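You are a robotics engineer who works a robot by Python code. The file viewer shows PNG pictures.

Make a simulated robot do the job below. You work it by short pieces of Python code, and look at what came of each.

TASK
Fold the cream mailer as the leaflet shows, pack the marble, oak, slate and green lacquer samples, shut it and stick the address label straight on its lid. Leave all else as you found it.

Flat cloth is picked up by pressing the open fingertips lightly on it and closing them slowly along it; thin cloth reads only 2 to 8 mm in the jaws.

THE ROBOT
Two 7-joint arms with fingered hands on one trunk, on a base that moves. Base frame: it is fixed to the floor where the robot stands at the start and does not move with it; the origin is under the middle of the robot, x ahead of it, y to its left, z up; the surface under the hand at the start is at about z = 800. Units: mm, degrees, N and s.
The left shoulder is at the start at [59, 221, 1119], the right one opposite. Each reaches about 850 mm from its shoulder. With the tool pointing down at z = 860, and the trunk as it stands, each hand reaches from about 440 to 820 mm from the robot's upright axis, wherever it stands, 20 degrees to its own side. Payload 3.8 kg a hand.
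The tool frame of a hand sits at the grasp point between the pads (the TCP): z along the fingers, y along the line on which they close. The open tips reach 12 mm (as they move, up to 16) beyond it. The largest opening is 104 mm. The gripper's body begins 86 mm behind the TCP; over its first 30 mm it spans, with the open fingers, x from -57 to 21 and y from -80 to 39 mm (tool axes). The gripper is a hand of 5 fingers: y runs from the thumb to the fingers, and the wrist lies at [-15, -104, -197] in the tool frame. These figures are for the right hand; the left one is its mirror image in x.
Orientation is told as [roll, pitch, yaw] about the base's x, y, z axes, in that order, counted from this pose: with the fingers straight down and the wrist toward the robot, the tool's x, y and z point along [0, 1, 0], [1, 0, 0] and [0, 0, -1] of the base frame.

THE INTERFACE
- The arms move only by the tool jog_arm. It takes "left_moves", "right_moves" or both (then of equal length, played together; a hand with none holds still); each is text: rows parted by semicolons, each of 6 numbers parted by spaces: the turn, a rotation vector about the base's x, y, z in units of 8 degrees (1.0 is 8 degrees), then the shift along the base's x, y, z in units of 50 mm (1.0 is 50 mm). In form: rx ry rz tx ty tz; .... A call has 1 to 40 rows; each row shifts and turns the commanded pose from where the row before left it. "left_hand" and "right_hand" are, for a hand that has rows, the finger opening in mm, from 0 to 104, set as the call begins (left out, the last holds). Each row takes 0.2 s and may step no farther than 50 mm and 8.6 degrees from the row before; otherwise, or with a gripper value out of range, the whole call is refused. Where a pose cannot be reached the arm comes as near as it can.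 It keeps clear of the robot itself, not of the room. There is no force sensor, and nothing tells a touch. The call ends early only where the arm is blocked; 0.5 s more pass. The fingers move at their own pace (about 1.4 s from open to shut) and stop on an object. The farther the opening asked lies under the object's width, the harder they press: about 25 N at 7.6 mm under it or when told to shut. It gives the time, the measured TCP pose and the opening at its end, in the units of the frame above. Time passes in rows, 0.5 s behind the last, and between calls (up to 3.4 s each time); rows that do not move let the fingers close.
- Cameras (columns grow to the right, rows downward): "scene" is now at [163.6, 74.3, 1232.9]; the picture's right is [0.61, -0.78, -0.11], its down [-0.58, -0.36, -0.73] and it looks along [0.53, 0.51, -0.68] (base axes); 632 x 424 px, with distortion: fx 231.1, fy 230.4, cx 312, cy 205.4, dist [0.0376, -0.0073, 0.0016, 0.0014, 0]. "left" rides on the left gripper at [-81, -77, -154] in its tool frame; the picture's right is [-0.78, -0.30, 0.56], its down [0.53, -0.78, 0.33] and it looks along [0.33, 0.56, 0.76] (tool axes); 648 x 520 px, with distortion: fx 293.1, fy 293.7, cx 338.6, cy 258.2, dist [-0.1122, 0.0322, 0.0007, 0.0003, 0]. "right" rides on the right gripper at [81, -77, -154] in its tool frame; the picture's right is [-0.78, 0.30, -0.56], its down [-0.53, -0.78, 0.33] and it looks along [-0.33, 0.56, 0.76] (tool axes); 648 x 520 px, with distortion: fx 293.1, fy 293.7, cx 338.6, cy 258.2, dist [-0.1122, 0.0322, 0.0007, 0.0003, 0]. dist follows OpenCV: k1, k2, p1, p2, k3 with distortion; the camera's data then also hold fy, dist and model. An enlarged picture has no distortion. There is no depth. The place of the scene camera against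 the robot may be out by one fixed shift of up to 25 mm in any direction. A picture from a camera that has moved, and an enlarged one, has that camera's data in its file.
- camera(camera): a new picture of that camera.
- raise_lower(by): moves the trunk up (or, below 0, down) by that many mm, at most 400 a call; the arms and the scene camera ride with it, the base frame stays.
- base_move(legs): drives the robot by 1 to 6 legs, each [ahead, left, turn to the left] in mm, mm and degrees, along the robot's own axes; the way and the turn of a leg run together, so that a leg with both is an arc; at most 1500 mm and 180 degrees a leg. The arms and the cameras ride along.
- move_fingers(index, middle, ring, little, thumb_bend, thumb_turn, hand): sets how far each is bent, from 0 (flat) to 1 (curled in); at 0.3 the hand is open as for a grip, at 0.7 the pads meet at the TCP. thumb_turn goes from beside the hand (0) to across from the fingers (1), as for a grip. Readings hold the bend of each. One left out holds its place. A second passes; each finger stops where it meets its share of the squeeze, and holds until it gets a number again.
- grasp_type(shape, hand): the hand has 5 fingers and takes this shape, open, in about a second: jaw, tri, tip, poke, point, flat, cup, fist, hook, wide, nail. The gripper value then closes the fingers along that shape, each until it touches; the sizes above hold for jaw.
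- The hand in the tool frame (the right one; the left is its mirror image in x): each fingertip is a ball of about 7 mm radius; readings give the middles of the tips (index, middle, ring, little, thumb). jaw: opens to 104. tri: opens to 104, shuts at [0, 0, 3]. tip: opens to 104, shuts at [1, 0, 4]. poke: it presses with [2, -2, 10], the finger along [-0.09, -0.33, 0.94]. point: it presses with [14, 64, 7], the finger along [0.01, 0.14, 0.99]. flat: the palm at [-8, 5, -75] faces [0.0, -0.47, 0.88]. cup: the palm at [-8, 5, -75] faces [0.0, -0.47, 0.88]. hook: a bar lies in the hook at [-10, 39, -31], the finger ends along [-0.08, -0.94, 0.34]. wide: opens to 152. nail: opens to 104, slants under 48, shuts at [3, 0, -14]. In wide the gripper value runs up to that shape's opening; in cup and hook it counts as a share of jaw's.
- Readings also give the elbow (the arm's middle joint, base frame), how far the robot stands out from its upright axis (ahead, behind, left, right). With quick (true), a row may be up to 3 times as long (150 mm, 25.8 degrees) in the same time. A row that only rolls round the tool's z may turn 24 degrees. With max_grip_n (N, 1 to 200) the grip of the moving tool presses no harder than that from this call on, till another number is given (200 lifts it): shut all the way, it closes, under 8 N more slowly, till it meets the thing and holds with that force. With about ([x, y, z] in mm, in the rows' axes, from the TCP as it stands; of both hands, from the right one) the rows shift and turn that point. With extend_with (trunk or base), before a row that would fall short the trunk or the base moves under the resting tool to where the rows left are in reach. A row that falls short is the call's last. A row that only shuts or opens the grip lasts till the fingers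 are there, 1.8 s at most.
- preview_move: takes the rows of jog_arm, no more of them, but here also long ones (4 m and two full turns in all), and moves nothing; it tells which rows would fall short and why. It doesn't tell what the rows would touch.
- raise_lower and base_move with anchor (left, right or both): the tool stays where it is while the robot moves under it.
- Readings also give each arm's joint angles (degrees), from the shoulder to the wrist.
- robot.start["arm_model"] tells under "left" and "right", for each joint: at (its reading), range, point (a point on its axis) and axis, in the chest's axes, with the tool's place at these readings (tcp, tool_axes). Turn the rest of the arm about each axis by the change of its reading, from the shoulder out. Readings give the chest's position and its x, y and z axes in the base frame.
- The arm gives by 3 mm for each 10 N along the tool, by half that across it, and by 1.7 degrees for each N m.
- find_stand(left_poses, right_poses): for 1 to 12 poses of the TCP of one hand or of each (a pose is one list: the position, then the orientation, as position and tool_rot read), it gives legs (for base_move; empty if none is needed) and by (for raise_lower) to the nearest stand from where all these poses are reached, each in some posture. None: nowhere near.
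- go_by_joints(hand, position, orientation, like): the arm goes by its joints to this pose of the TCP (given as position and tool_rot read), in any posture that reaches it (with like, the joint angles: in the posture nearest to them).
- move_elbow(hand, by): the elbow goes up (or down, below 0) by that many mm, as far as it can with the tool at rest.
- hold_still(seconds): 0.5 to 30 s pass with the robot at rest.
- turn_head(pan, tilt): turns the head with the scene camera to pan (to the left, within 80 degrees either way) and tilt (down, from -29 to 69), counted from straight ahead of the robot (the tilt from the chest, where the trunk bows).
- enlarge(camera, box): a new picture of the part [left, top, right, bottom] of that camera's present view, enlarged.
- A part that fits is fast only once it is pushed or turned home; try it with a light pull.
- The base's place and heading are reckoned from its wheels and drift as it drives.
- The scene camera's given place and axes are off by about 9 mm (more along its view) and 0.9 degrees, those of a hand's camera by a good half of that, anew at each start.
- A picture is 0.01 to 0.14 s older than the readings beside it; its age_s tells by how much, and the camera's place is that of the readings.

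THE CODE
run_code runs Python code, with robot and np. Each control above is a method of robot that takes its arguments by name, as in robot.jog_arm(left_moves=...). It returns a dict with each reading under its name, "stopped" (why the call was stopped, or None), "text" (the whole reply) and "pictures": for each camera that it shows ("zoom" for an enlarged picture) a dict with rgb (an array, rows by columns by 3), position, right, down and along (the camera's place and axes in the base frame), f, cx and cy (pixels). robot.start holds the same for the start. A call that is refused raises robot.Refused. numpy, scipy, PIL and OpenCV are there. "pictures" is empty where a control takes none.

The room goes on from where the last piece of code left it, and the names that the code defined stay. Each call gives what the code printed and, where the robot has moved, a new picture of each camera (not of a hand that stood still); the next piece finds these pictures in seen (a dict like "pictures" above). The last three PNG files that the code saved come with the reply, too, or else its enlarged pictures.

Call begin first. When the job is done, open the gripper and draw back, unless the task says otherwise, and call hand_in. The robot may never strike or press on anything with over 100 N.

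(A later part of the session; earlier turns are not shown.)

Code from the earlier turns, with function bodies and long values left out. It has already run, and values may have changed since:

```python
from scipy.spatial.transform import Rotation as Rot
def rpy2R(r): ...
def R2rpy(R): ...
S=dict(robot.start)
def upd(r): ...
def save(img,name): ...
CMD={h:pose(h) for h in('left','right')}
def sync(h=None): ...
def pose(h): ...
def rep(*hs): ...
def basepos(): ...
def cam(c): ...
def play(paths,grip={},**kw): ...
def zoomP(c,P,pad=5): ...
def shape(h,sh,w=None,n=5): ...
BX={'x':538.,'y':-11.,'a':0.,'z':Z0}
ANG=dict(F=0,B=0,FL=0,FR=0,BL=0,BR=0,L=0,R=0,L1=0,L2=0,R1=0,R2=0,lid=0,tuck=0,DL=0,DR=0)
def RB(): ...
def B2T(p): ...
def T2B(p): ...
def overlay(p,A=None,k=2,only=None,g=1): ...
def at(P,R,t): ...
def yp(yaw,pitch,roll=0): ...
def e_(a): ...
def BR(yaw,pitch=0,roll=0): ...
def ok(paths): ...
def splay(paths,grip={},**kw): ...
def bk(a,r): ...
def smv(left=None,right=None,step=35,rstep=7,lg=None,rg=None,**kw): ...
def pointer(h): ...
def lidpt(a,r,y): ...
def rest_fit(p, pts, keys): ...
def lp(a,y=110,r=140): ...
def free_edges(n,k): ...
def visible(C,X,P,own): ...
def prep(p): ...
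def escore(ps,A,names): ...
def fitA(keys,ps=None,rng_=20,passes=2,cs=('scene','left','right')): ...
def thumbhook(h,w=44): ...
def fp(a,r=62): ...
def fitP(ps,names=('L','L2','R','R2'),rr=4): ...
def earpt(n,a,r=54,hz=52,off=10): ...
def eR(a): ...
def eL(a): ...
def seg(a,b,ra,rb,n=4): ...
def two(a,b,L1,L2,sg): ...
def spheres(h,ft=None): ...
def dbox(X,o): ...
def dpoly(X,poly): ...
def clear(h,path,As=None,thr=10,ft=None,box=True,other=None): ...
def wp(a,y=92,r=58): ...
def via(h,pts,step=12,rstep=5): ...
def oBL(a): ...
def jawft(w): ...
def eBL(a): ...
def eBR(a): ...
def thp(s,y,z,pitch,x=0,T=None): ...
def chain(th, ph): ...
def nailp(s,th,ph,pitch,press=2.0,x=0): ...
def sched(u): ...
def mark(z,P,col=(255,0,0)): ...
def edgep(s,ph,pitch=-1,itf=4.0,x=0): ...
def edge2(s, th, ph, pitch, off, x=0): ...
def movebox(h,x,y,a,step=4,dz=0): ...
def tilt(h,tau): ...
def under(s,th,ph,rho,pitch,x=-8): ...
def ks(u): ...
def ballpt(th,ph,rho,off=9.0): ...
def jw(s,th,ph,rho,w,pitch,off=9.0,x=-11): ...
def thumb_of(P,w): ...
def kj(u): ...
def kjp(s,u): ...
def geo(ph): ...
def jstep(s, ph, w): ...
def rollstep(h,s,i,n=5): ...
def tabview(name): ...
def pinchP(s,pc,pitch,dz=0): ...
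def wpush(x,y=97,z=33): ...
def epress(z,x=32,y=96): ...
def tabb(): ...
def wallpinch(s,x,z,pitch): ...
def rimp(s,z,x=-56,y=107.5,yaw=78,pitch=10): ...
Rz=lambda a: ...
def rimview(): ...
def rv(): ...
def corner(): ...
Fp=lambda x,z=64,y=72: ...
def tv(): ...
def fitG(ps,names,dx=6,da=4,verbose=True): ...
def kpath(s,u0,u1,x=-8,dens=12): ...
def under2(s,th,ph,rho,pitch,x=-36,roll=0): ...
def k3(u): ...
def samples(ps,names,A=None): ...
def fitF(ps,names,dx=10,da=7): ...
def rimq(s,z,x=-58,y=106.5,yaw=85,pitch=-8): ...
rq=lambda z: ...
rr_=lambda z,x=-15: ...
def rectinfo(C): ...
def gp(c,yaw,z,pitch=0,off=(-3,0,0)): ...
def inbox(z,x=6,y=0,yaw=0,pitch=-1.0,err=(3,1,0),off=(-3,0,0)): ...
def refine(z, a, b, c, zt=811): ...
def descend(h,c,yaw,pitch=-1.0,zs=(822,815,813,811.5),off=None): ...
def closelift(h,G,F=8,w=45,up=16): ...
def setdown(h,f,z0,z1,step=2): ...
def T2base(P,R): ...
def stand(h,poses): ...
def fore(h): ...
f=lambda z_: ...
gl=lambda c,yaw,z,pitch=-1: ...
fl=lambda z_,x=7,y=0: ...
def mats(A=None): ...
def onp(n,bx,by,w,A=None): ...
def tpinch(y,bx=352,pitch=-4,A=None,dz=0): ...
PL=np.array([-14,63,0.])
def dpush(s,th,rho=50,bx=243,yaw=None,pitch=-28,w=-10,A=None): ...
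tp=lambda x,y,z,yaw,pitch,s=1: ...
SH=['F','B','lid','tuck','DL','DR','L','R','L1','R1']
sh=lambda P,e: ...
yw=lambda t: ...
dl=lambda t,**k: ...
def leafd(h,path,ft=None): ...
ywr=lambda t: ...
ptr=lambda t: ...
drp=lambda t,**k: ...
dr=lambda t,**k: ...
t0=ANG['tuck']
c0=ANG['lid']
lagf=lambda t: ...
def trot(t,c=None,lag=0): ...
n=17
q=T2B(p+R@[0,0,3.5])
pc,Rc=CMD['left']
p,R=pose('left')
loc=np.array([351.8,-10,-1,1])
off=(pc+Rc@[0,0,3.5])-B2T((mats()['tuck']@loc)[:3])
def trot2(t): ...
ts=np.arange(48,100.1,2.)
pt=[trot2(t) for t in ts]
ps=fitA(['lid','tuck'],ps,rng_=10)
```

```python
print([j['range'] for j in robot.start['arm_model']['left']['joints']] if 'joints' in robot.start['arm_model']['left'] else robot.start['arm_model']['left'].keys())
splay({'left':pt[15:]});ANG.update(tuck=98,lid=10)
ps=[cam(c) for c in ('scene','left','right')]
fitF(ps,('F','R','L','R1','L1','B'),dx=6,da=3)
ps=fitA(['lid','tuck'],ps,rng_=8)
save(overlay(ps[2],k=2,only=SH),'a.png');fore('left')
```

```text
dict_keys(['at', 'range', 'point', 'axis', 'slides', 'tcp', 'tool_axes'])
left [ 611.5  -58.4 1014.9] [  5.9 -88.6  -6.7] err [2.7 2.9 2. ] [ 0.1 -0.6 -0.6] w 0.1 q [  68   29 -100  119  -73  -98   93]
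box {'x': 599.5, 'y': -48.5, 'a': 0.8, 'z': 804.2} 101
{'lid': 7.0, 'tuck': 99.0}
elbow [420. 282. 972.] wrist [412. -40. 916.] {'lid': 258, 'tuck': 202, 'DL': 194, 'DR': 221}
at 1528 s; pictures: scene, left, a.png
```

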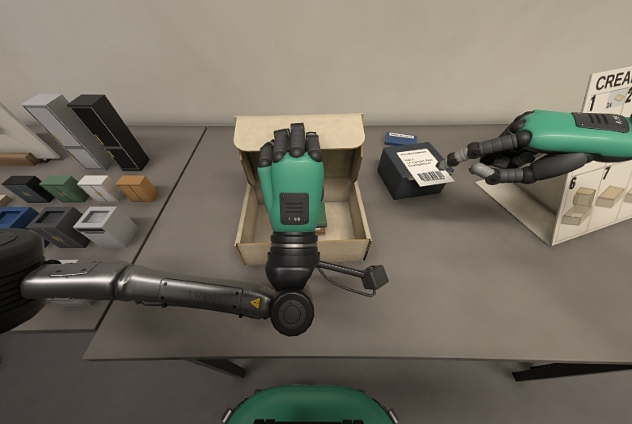

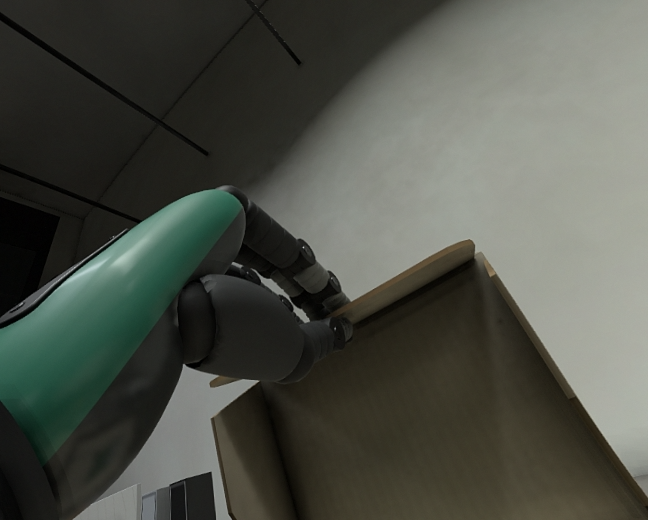

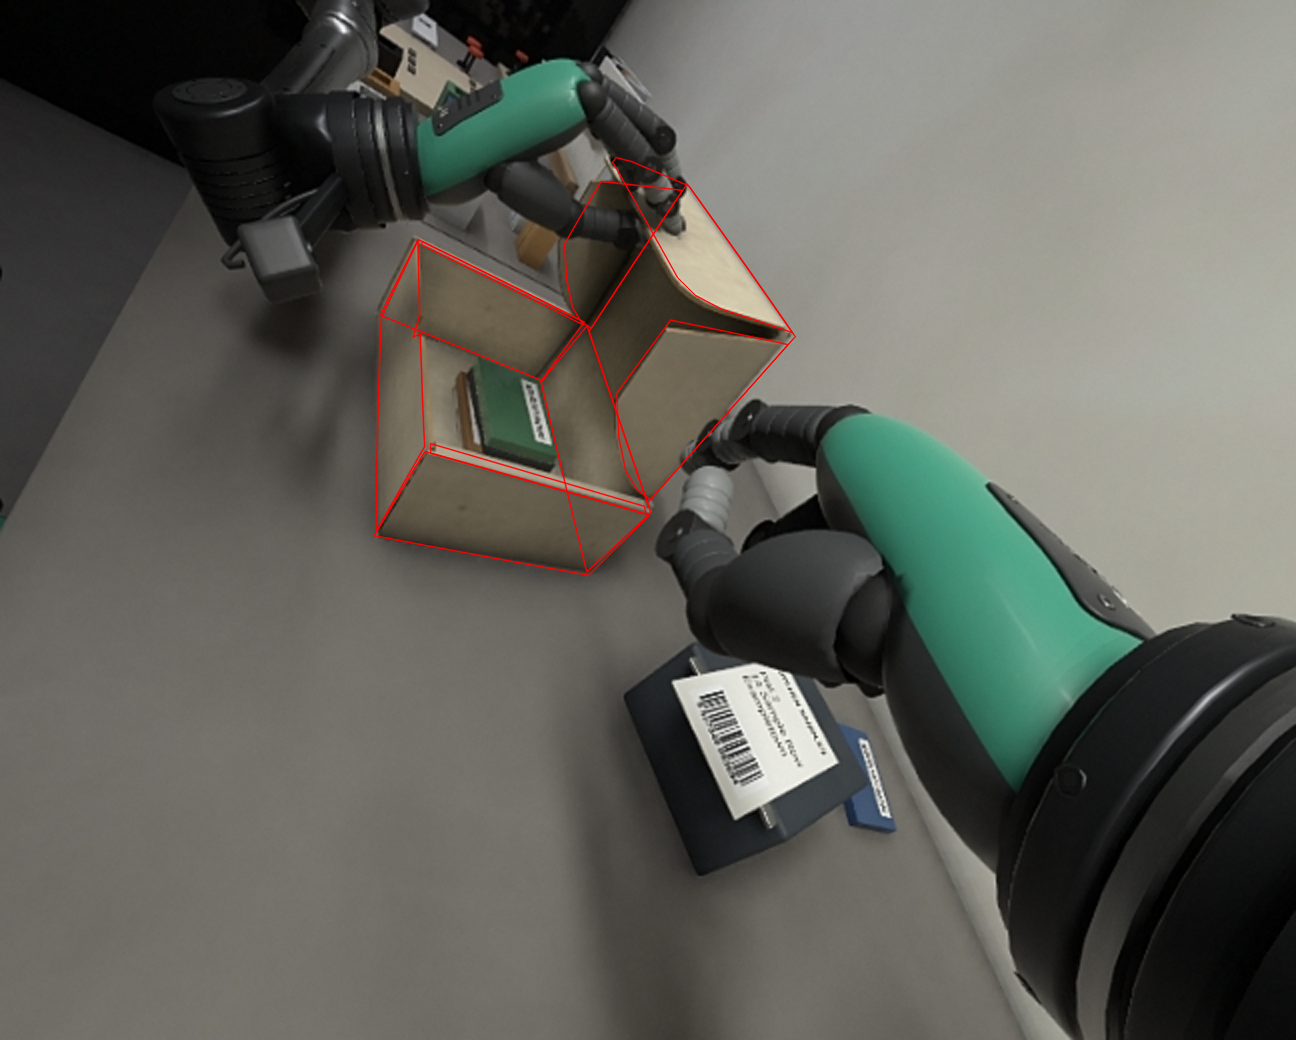

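```python
print(robot.start['arm_model']['left']['range'],robot.start['arm_model']['right']['range'])
splay({'left':[trot2(t) for t in np.arange(97,66,-3.)]})
play({'left':[CMD['left']]*6},{'left':55})
p,R=CMD['left']
splay({'left':via('left',[(p-R[:,2]*45,R),(p-R[:,2]*55+[0,40,50],BR(-15,-45))],step=15)})
ANG.update(tuck=65,lid=3)
ps=[cam(c) for c in ('scene','left','right')]
fitF(ps,('F','R','L','R1','L1','B'),dx=6,da=3)
ps=fitA(['lid','tuck','DL','DR'],ps,rng_=10)
save(overlay(ps[2],k=2,only=SH),'a.png');fore('left')
```

```text
[[-66.0, 170.0], [-23.0, 147.0], [-147.0, 147.0], [2.0, 144.0], [-164.0, 164.0], [-115.0, 115.0], [-172.0, 172.0]] [[-66.0, 170.0], [-23.0, 147.0], [-147.0, 147.0], [2.0, 144.0], [-164.0, 164.0], [-115.0, 115.0], [-172.0, 172.0]]
left [ 623.7  -58.2 1045.7] [ -0.1 -68.   -1.6] err [ 3.1  5.1 -0.9] [-0.  -0.2 -0.5] w 0.1 q [ 69  30 -86 132 -43 -95  80]
left hand would fall short: row 5, 6, 7, 8, 9 (row 5: joint 4 at its end (1 is at the shoulder); short by 6.0 mm and 2.0 degrees; the last pose is in reach with the trunk moved by 150.0 mm; with extend_with the robot looks for a place from which the rows are in reach)
left fingertips at the last pose, as now bent (base frame): [[464.0, 500.0, 1138.0], [463.0, 517.0, 1138.0], [459.0, 534.0, 1141.0], [451.0, 549.0, 1151.0], [414.0, 502.0, 1089.0]]
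Traceback (most recent call last):
  File "code265", line 6, in <module>
    splay({'left':via('left',[(p-R[:,2]*45,R),(p-R[:,2]*55+[0,40,50],BR(-15,-45))],step=15)})
    ~~~~~^^^^^^^^^^^^^^^^^^^^^^^^^^^^^^^^^^^^^^^^^^^^^^^^^^^^^^^^^^^^^^^^^^^^^^^^^^^^^^^^^^^^
  File "code45", line 8, in splay
    ok(paths);r=play(paths,grip,**kw);rep(*paths.keys());return r
    ~~^^^^^^^
  File "code45", line 6, in ok
    if 'short' in t: print(t);raise RuntimeError('preview short')
                              ^^^^^^^^^^^^^^^^^^^^^^^^^^^^^^^^^^^
RuntimeError: preview short
at 1534 s; pictures: scene, left
```

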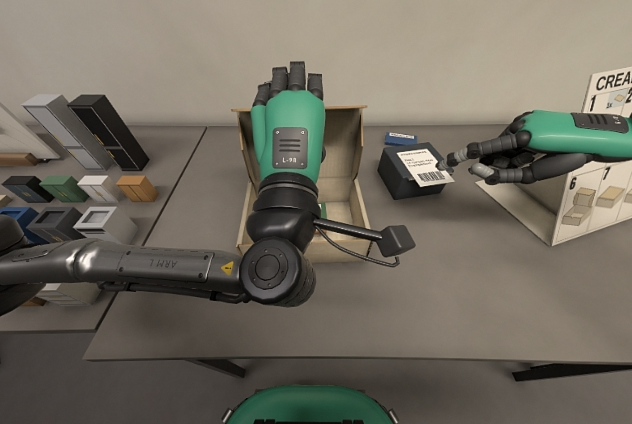

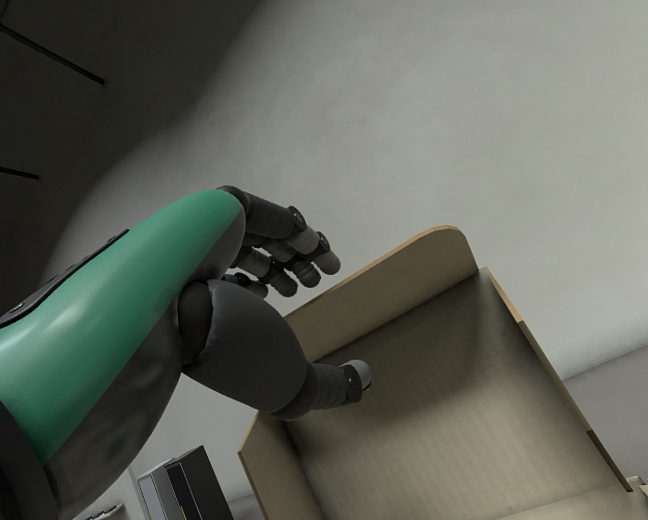

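```python
p,R=CMD['left']
splay({'left':via('left',[(p-R[:,2]*35,R)],step=12)})
upd(robot.base_move(legs=[[-55,0,0]]));sync();print(basepos());rep()
ANG.update(tuck=65,lid=3)
ps=[cam(c) for c in ('scene','left','right')]
fitF(ps,('F','R','L','R1','L1','B'),dx=6,da=3)
ps=fitA(['lid','tuck','DL','DR'],ps,rng_=10)
save(overlay(ps[2],k=2,only=SH),'a.png');save(overlay(ps[1],k=2,only=SH),'b.png');fore('left')
```

```text
left [ 592.6  -57.5 1058.8] [ -1.2 -68.   -0.5] err [ 4.5  5.2 -1. ] [-0.5 -0.2 -0.4] w 54.6 q [  70   29  -87  137  -44 -100   76]
[ 77.6 -54.4  -0.2]
left [ 538.9  -58.1 1058.7] [ -1.2 -67.9  -0.5] err [0. 0. 0.] [0. 0. 0.] w 54.6 q [  70   29  -87  137  -44 -100   76]
right [ 512.7 -308.7  967.8] [ -0.4 -21.6  63.9] err [0. 0. 0.] [0. 0. 0.] w 96.0 q [ 77  97 -70 119 140 -47 -63]
box {'x': 602.0, 'y': -40.5, 'a': 2.8, 'z': 804.2} 77
{'lid': 1.0, 'tuck': 66.0, 'DL': 104.0, 'DR': 88.0}
elbow [374. 285. 986.] wrist [ 318.  -37. 1036.] {'lid': 339, 'tuck': 287, 'DL': 281, 'DR': 325}
at 1536 s; pictures: scene, right, left, a.png, b.png
```

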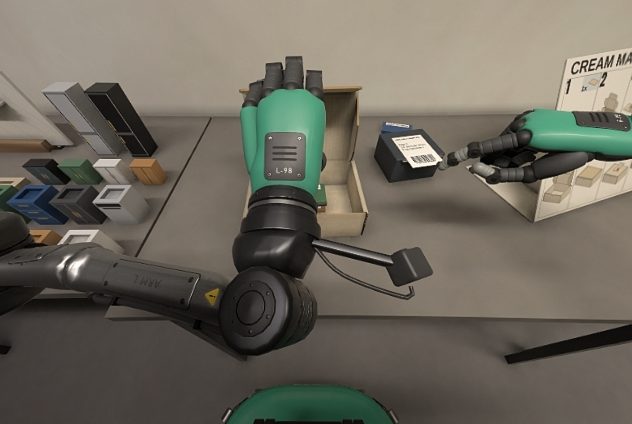

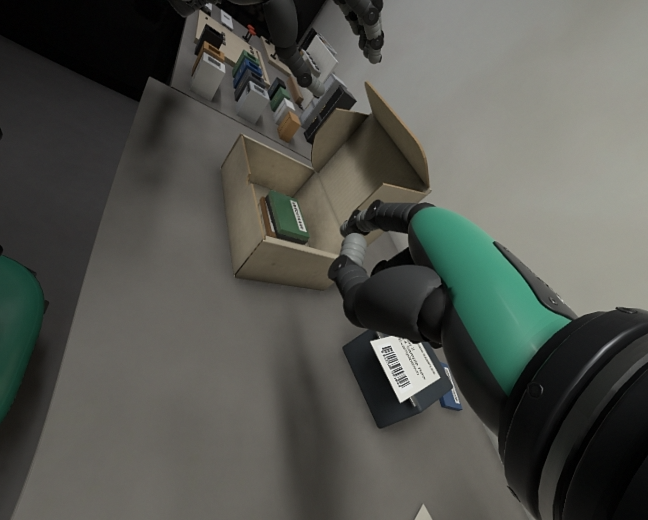

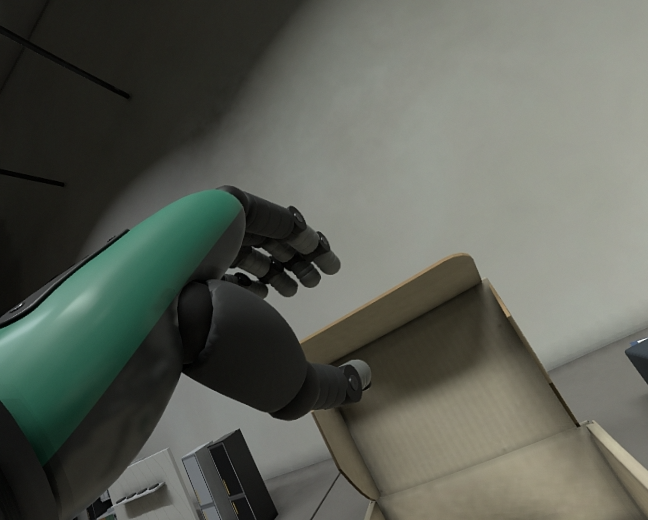

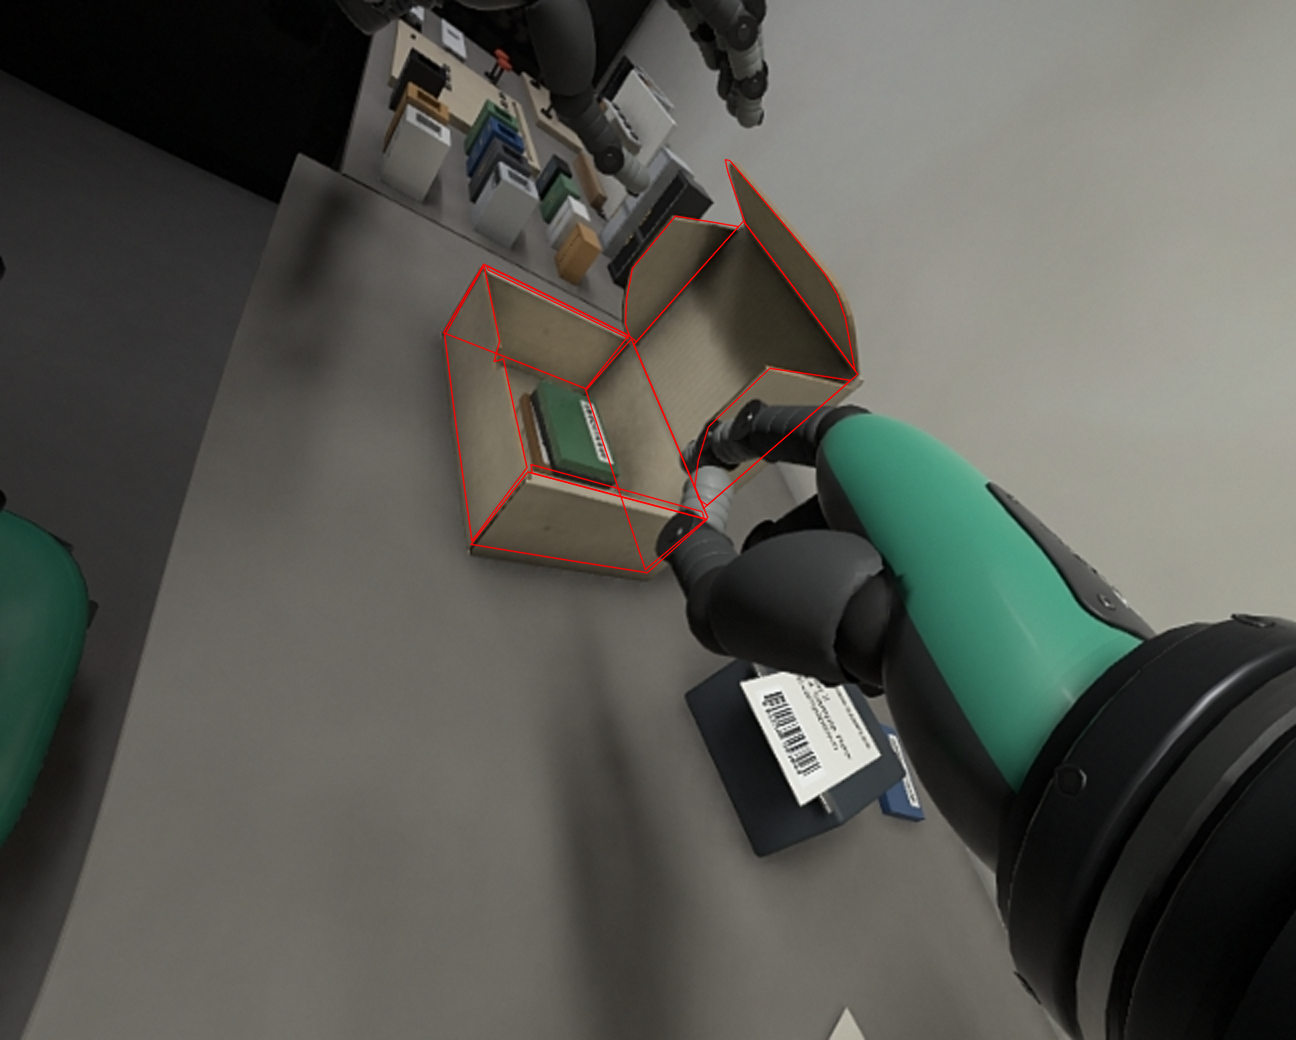

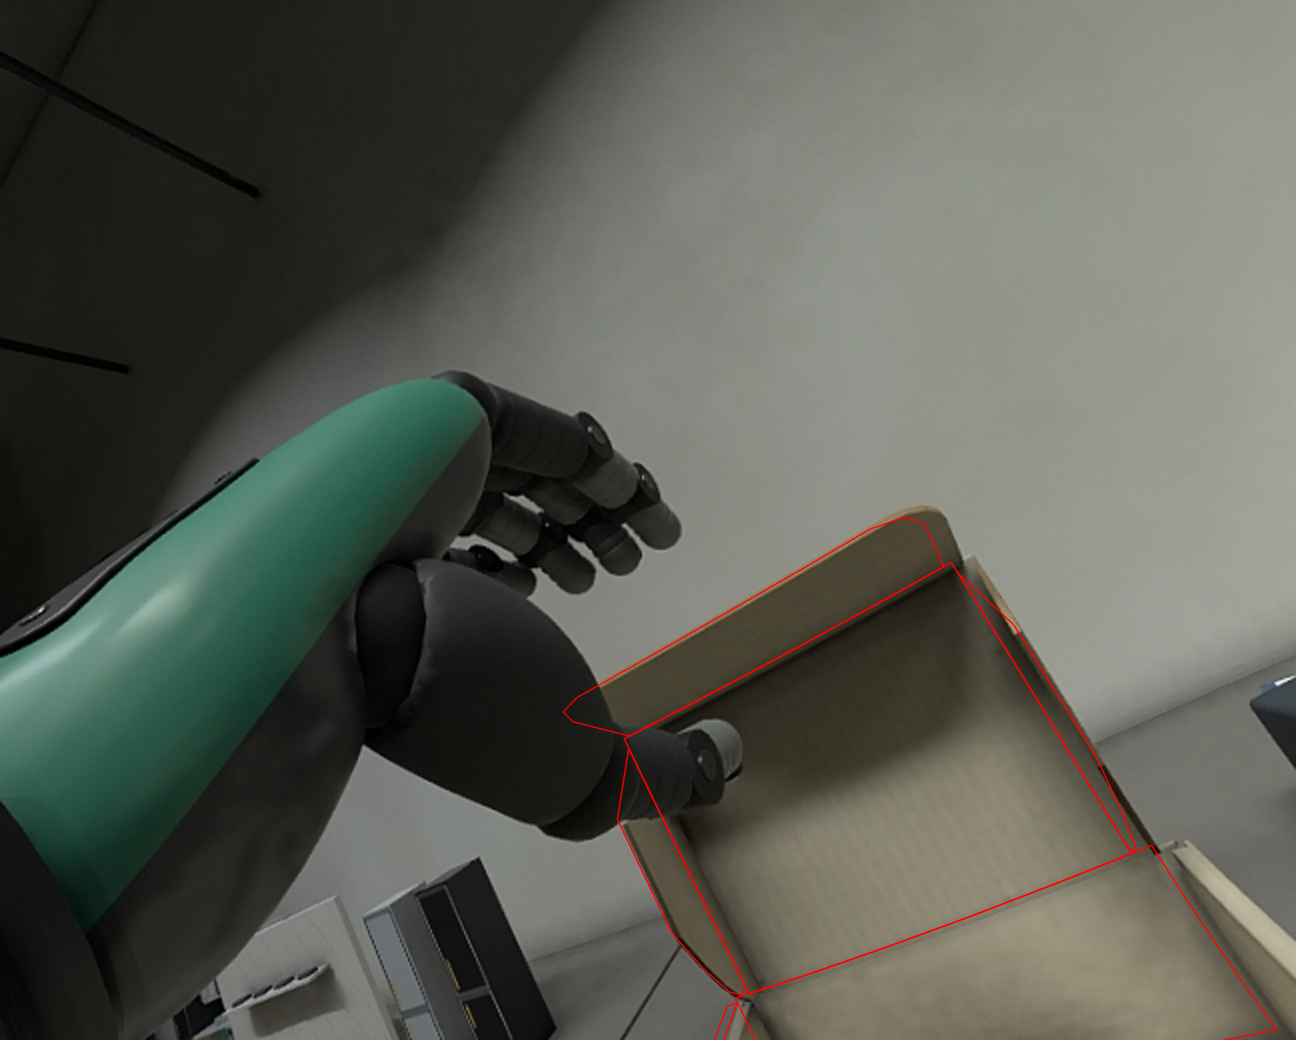

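```python
BX.update(x=600,y=-48,a=1)
pl=via('left',[(np.array([555,60,1062.]),rpy2R([0,-52,-25])),(np.array([590,170,1030.]),rpy2R([0,-32,-55])),tp(20,215,190,72,-22,1)],step=25,rstep=6)
clear('left',pl,thr=25)
splay({'left':pl});shape('left','point')
ANG.update(DL=98,DR=96)
ps=[cam(c) for c in ('scene','left','right')]
fitF(ps,('F','R','L','R1','L1','B'),dx=6,da=3)
ps=fitA(['lid','tuck','DL','DR'],ps,rng_=8)
save(overlay(ps[0],k=2,only=SH),'a.png');save(overlay(ps[1],k=2,only=SH),'b.png');save(overlay(ps[2],k=2,only=SH),'c.png');fore('left')
```

```text
clear left {}
left hand would fall short: row 2, 3, 4, 5, 6, 7, 8, 9, 10, 11, 12, 13, 14 (row 2: joint 4 at its end (1 is at the shoulder); short by 21.0 mm and 5.0 degrees; another posture of the arm reaches the last pose; with extend_with the robot looks for a place from which the rows are in reach)
left fingertips at the last pose, as now bent (base frame): [[407.0, 718.0, 980.0], [421.0, 728.0, 980.0], [434.0, 739.0, 984.0], [444.0, 750.0, 996.0], [373.0, 774.0, 954.0]]
Traceback (most recent call last):
  File "code267", line 5, in <module>
    splay({'left':pl});shape('left','point')
    ~~~~~^^^^^^^^^^^^^
  File "code45", line 8, in splay
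    ok(paths);r=play(paths,grip,**kw);rep(*paths.keys());return r
    ~~^^^^^^^
  File "code45", line 6, in ok
    if 'short' in t: print(t);raise RuntimeError('preview short')
                              ^^^^^^^^^^^^^^^^^^^^^^^^^^^^^^^^^^^
RuntimeError: preview short
at 1536 s; pictures: scene
```

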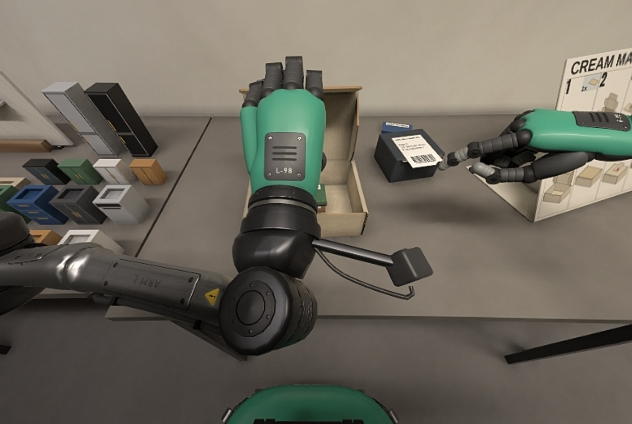

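```python
pl=via('left',[(np.array([565,-58,1115.]),rpy2R([0,-42,0])),(np.array([635,-15,1135.]),rpy2R([0,-20,-15])),(np.array([650,140,1100.]),rpy2R([0,-18,-48])),tp(20,215,190,72,-22,1)],step=25,rstep=6)
clear('left',pl,thr=25)
splay({'left':pl});shape('left','point')
ANG.update(DL=98,DR=96)
ps=[cam(c) for c in ('scene','left','right')]
fitF(ps,('F','R','L','R1','L1','B'),dx=6,da=3)
ps=fitA(['lid','tuck','DL','DR'],ps,rng_=8)
save(overlay(ps[0],k=2,only=SH),'a.png');save(overlay(ps[1],k=2,only=SH),'b.png');save(overlay(ps[2],k=2,only=SH),'c.png');fore('left')
```

```text
clear left {}
left [607.2 230.3 969.8] [  0.1 -22.1 -70.9] err [-3.2  3.2 -0.8] [-0.1 -0.1  0.1] w 54.6 q [ 42  42   3  90  96 -94 -54]
box {'x': 601.0, 'y': -50.5, 'a': 3.0, 'z': 804.2} 181
{'lid': 1.0, 'tuck': 66.0, 'DL': 97.0, 'DR': 105.0}
elbow [282. 366. 952.] wrist [ 565.  396. 1114.] {'lid': 369, 'tuck': 359, 'DL': 369, 'DR': 540}
at 1543 s; pictures: scene, left, a.png, b.png, c.png
```

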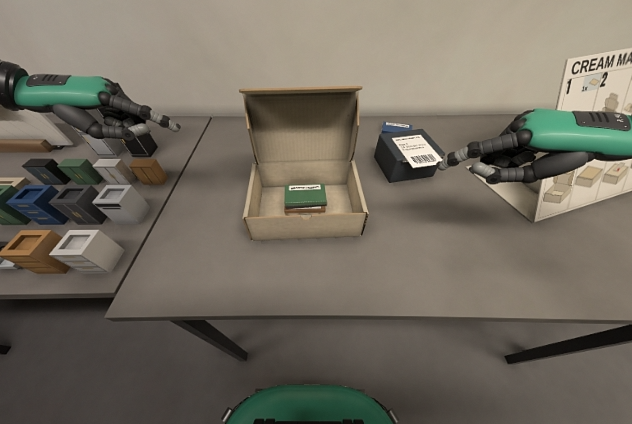

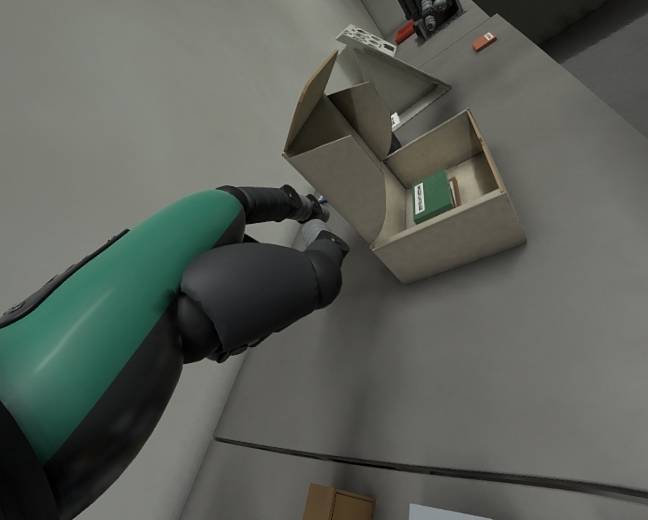

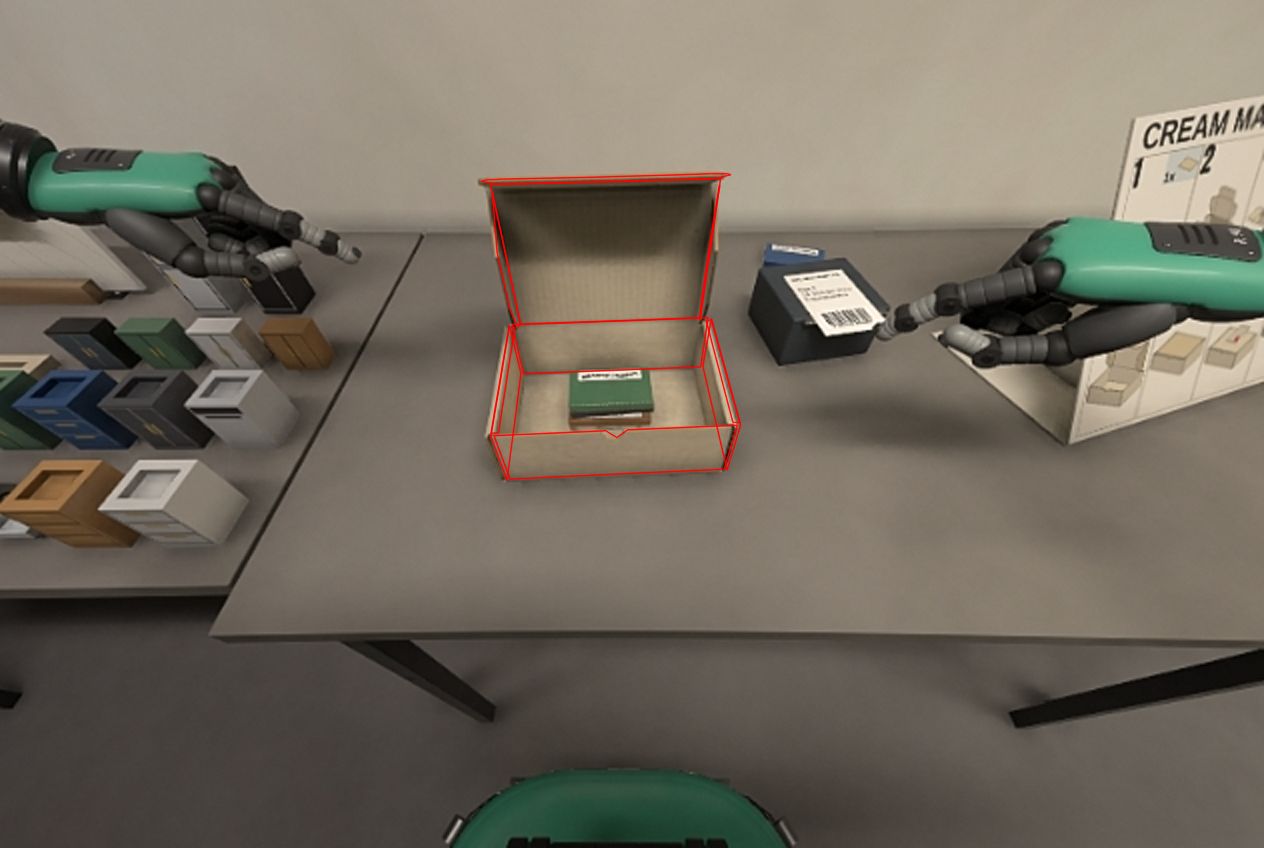

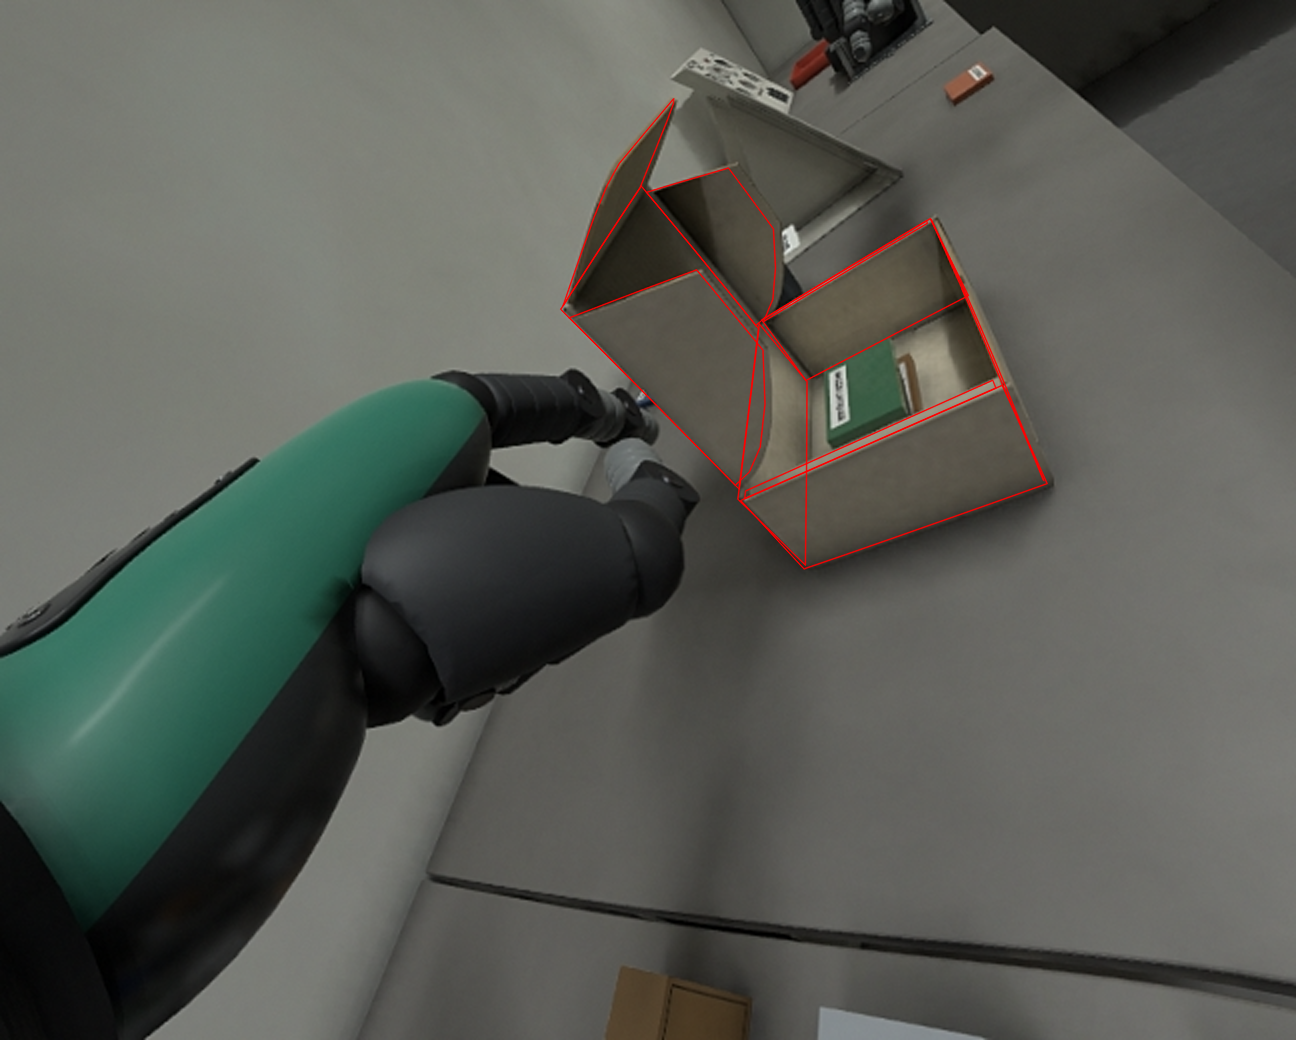

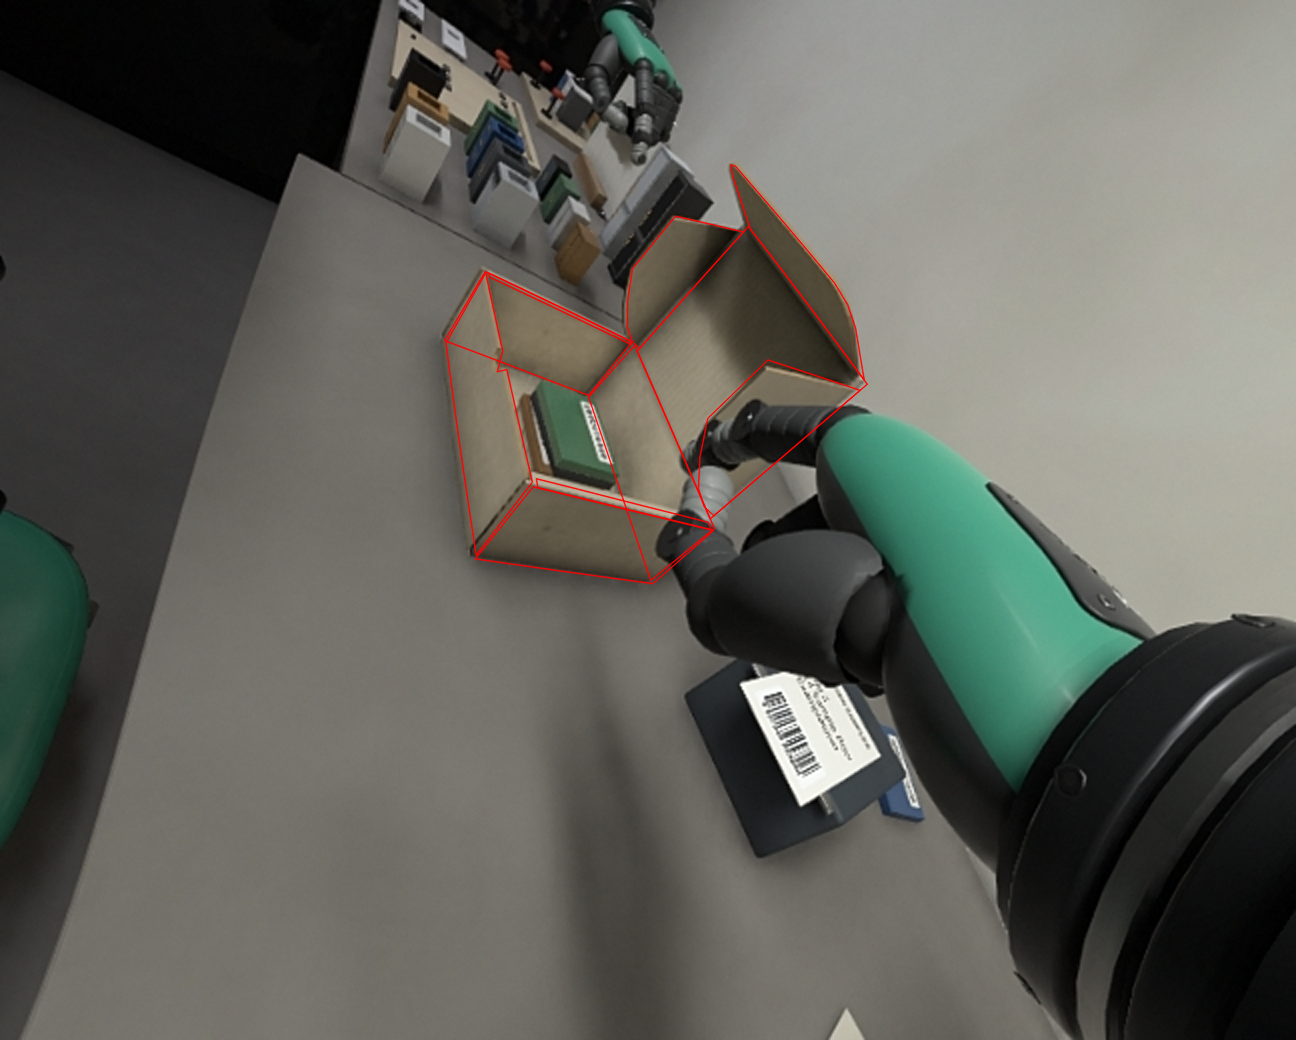

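```python
BX.update(x=600.5,y=-48.5,a=2.6);ANG.update(DL=97,DR=97)
upd(robot.move_elbow(hand='left',by=120));sync();rep('left');fore('left')
def lpush(c,bx=252,y=84,yaw=None,pitch=None,w=-10):
    yaw=np.interp(c,[0,60],[82,70]) if yaw is None else yaw
    pitch=np.interp(c,[0,60],[-22,-15]) if pitch is None else pitch
    return at(B2T(onp('lid',bx,y,w,{'lid':c})),BR(-yaw,pitch),PL)
pa=via('left',[tp(108,165,180,78,-22,1),lpush(-6)],step=15)
cs=np.arange(-4,59,2.);pb=[lpush(c) for c in cs]
clear('left',pa,thr=20);clear('left',pb,[{'lid':c} for c in cs],thr=20)
ok({'left':pa+pb})
print(np.array(S['left_fingertips']))
```

```text
left [608.  229.4 970.5] [  0.1 -22.1 -70.8] err [0. 0. 0.] [0. 0. 0.] w 96.1 q [ 62  72 -43  90 130 -69 -64]
elbow [ 243.  438. 1068.] wrist [ 566.  395. 1114.] {'lid': 367, 'tuck': 356, 'DL': 367, 'DR': 549}
clear left {'index/lid': (12, 12), 'index/DL': (12, 12), 'index/tuck': (16, 12), 'thumb/lid': (16, 12), 'thumb/DL': (16, 12)}
clear left {'index/lid': (-3, 0), 'index/DL': (-3, 0), 'index/tuck': (3, 0), 'thumb/lid': (12, 23), 'thumb/DL': (12, 23)}
[[-13.4  62.1   0.1]
 [ 10.1  -7.5 -58.5]
 [ 25.5  -8.7 -63.1]
 [ 37.1 -10.5 -66.6]
 [-18.   29.8 -26.6]]
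at 1545 s; pictures: scene, left
```

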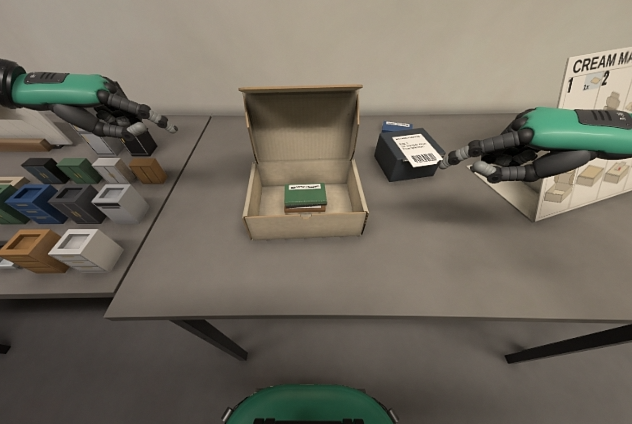

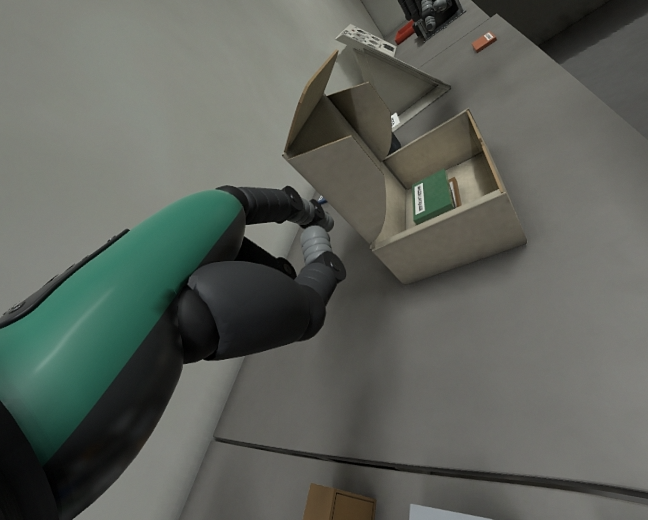

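```python
splay({'right':via('right',[tp(70,215,200,72,-18,-1)],step=20)})
splay({'left':pa})
EL=pose('left')[0]-CMD['left'][0]
splay({'left':[sh(lpush(c),EL) for c in np.arange(-4,30.1,2.)]})
ANG['lid']=30
ps=[cam(c) for c in ('scene','left','right')]
fitF(ps,('F','R','L','R1','L1'),dx=4,da=2)
ps=fitA(['lid','tuck','DL','DR'],ps,rng_=8)
save(overlay(ps[1],k=2,only=SH),'b.png');save(overlay(ps[2],k=2,only=SH),'c.png')
save(zoomP('scene',B2T([[-90,130,0],[-90,-130,0],[50,130,250],[50,-130,250]]))['rgb'],'a.png')
```

```text
right [ 679.6 -320.1  984.1] [  0.2 -17.9  74.8] err [ 1.8  1.5 -0.6] [-0.   0.2  0.3] w 96.0 q [ 87  55 -66  66 128 -77 -68]
left [704.1  97.8 952.8] [ -0.3 -21.9 -79.6] err [-1.2 -2.4 -0.9] [ 0.   0.3 -0.3] w 96.1 q [ 77  39 -52  63 117 -75 -65]
left [637.7 101.3 952.2] [ -0.1 -18.8 -73.3] err [ 1.   0.3 -2.2] [-0.3  0.   0.1] w 96.1 q [ 70  55 -52  92 114 -63 -49]
box {'x': 601.0, 'y': -50.5, 'a': 3.9, 'z': 804.2} 168
{'lid': 22.0, 'tuck': 63.0, 'DL': 100.0, 'DR': 104.0}
at 1555 s; pictures: scene, right, left, b.png, c.png, a.png
```

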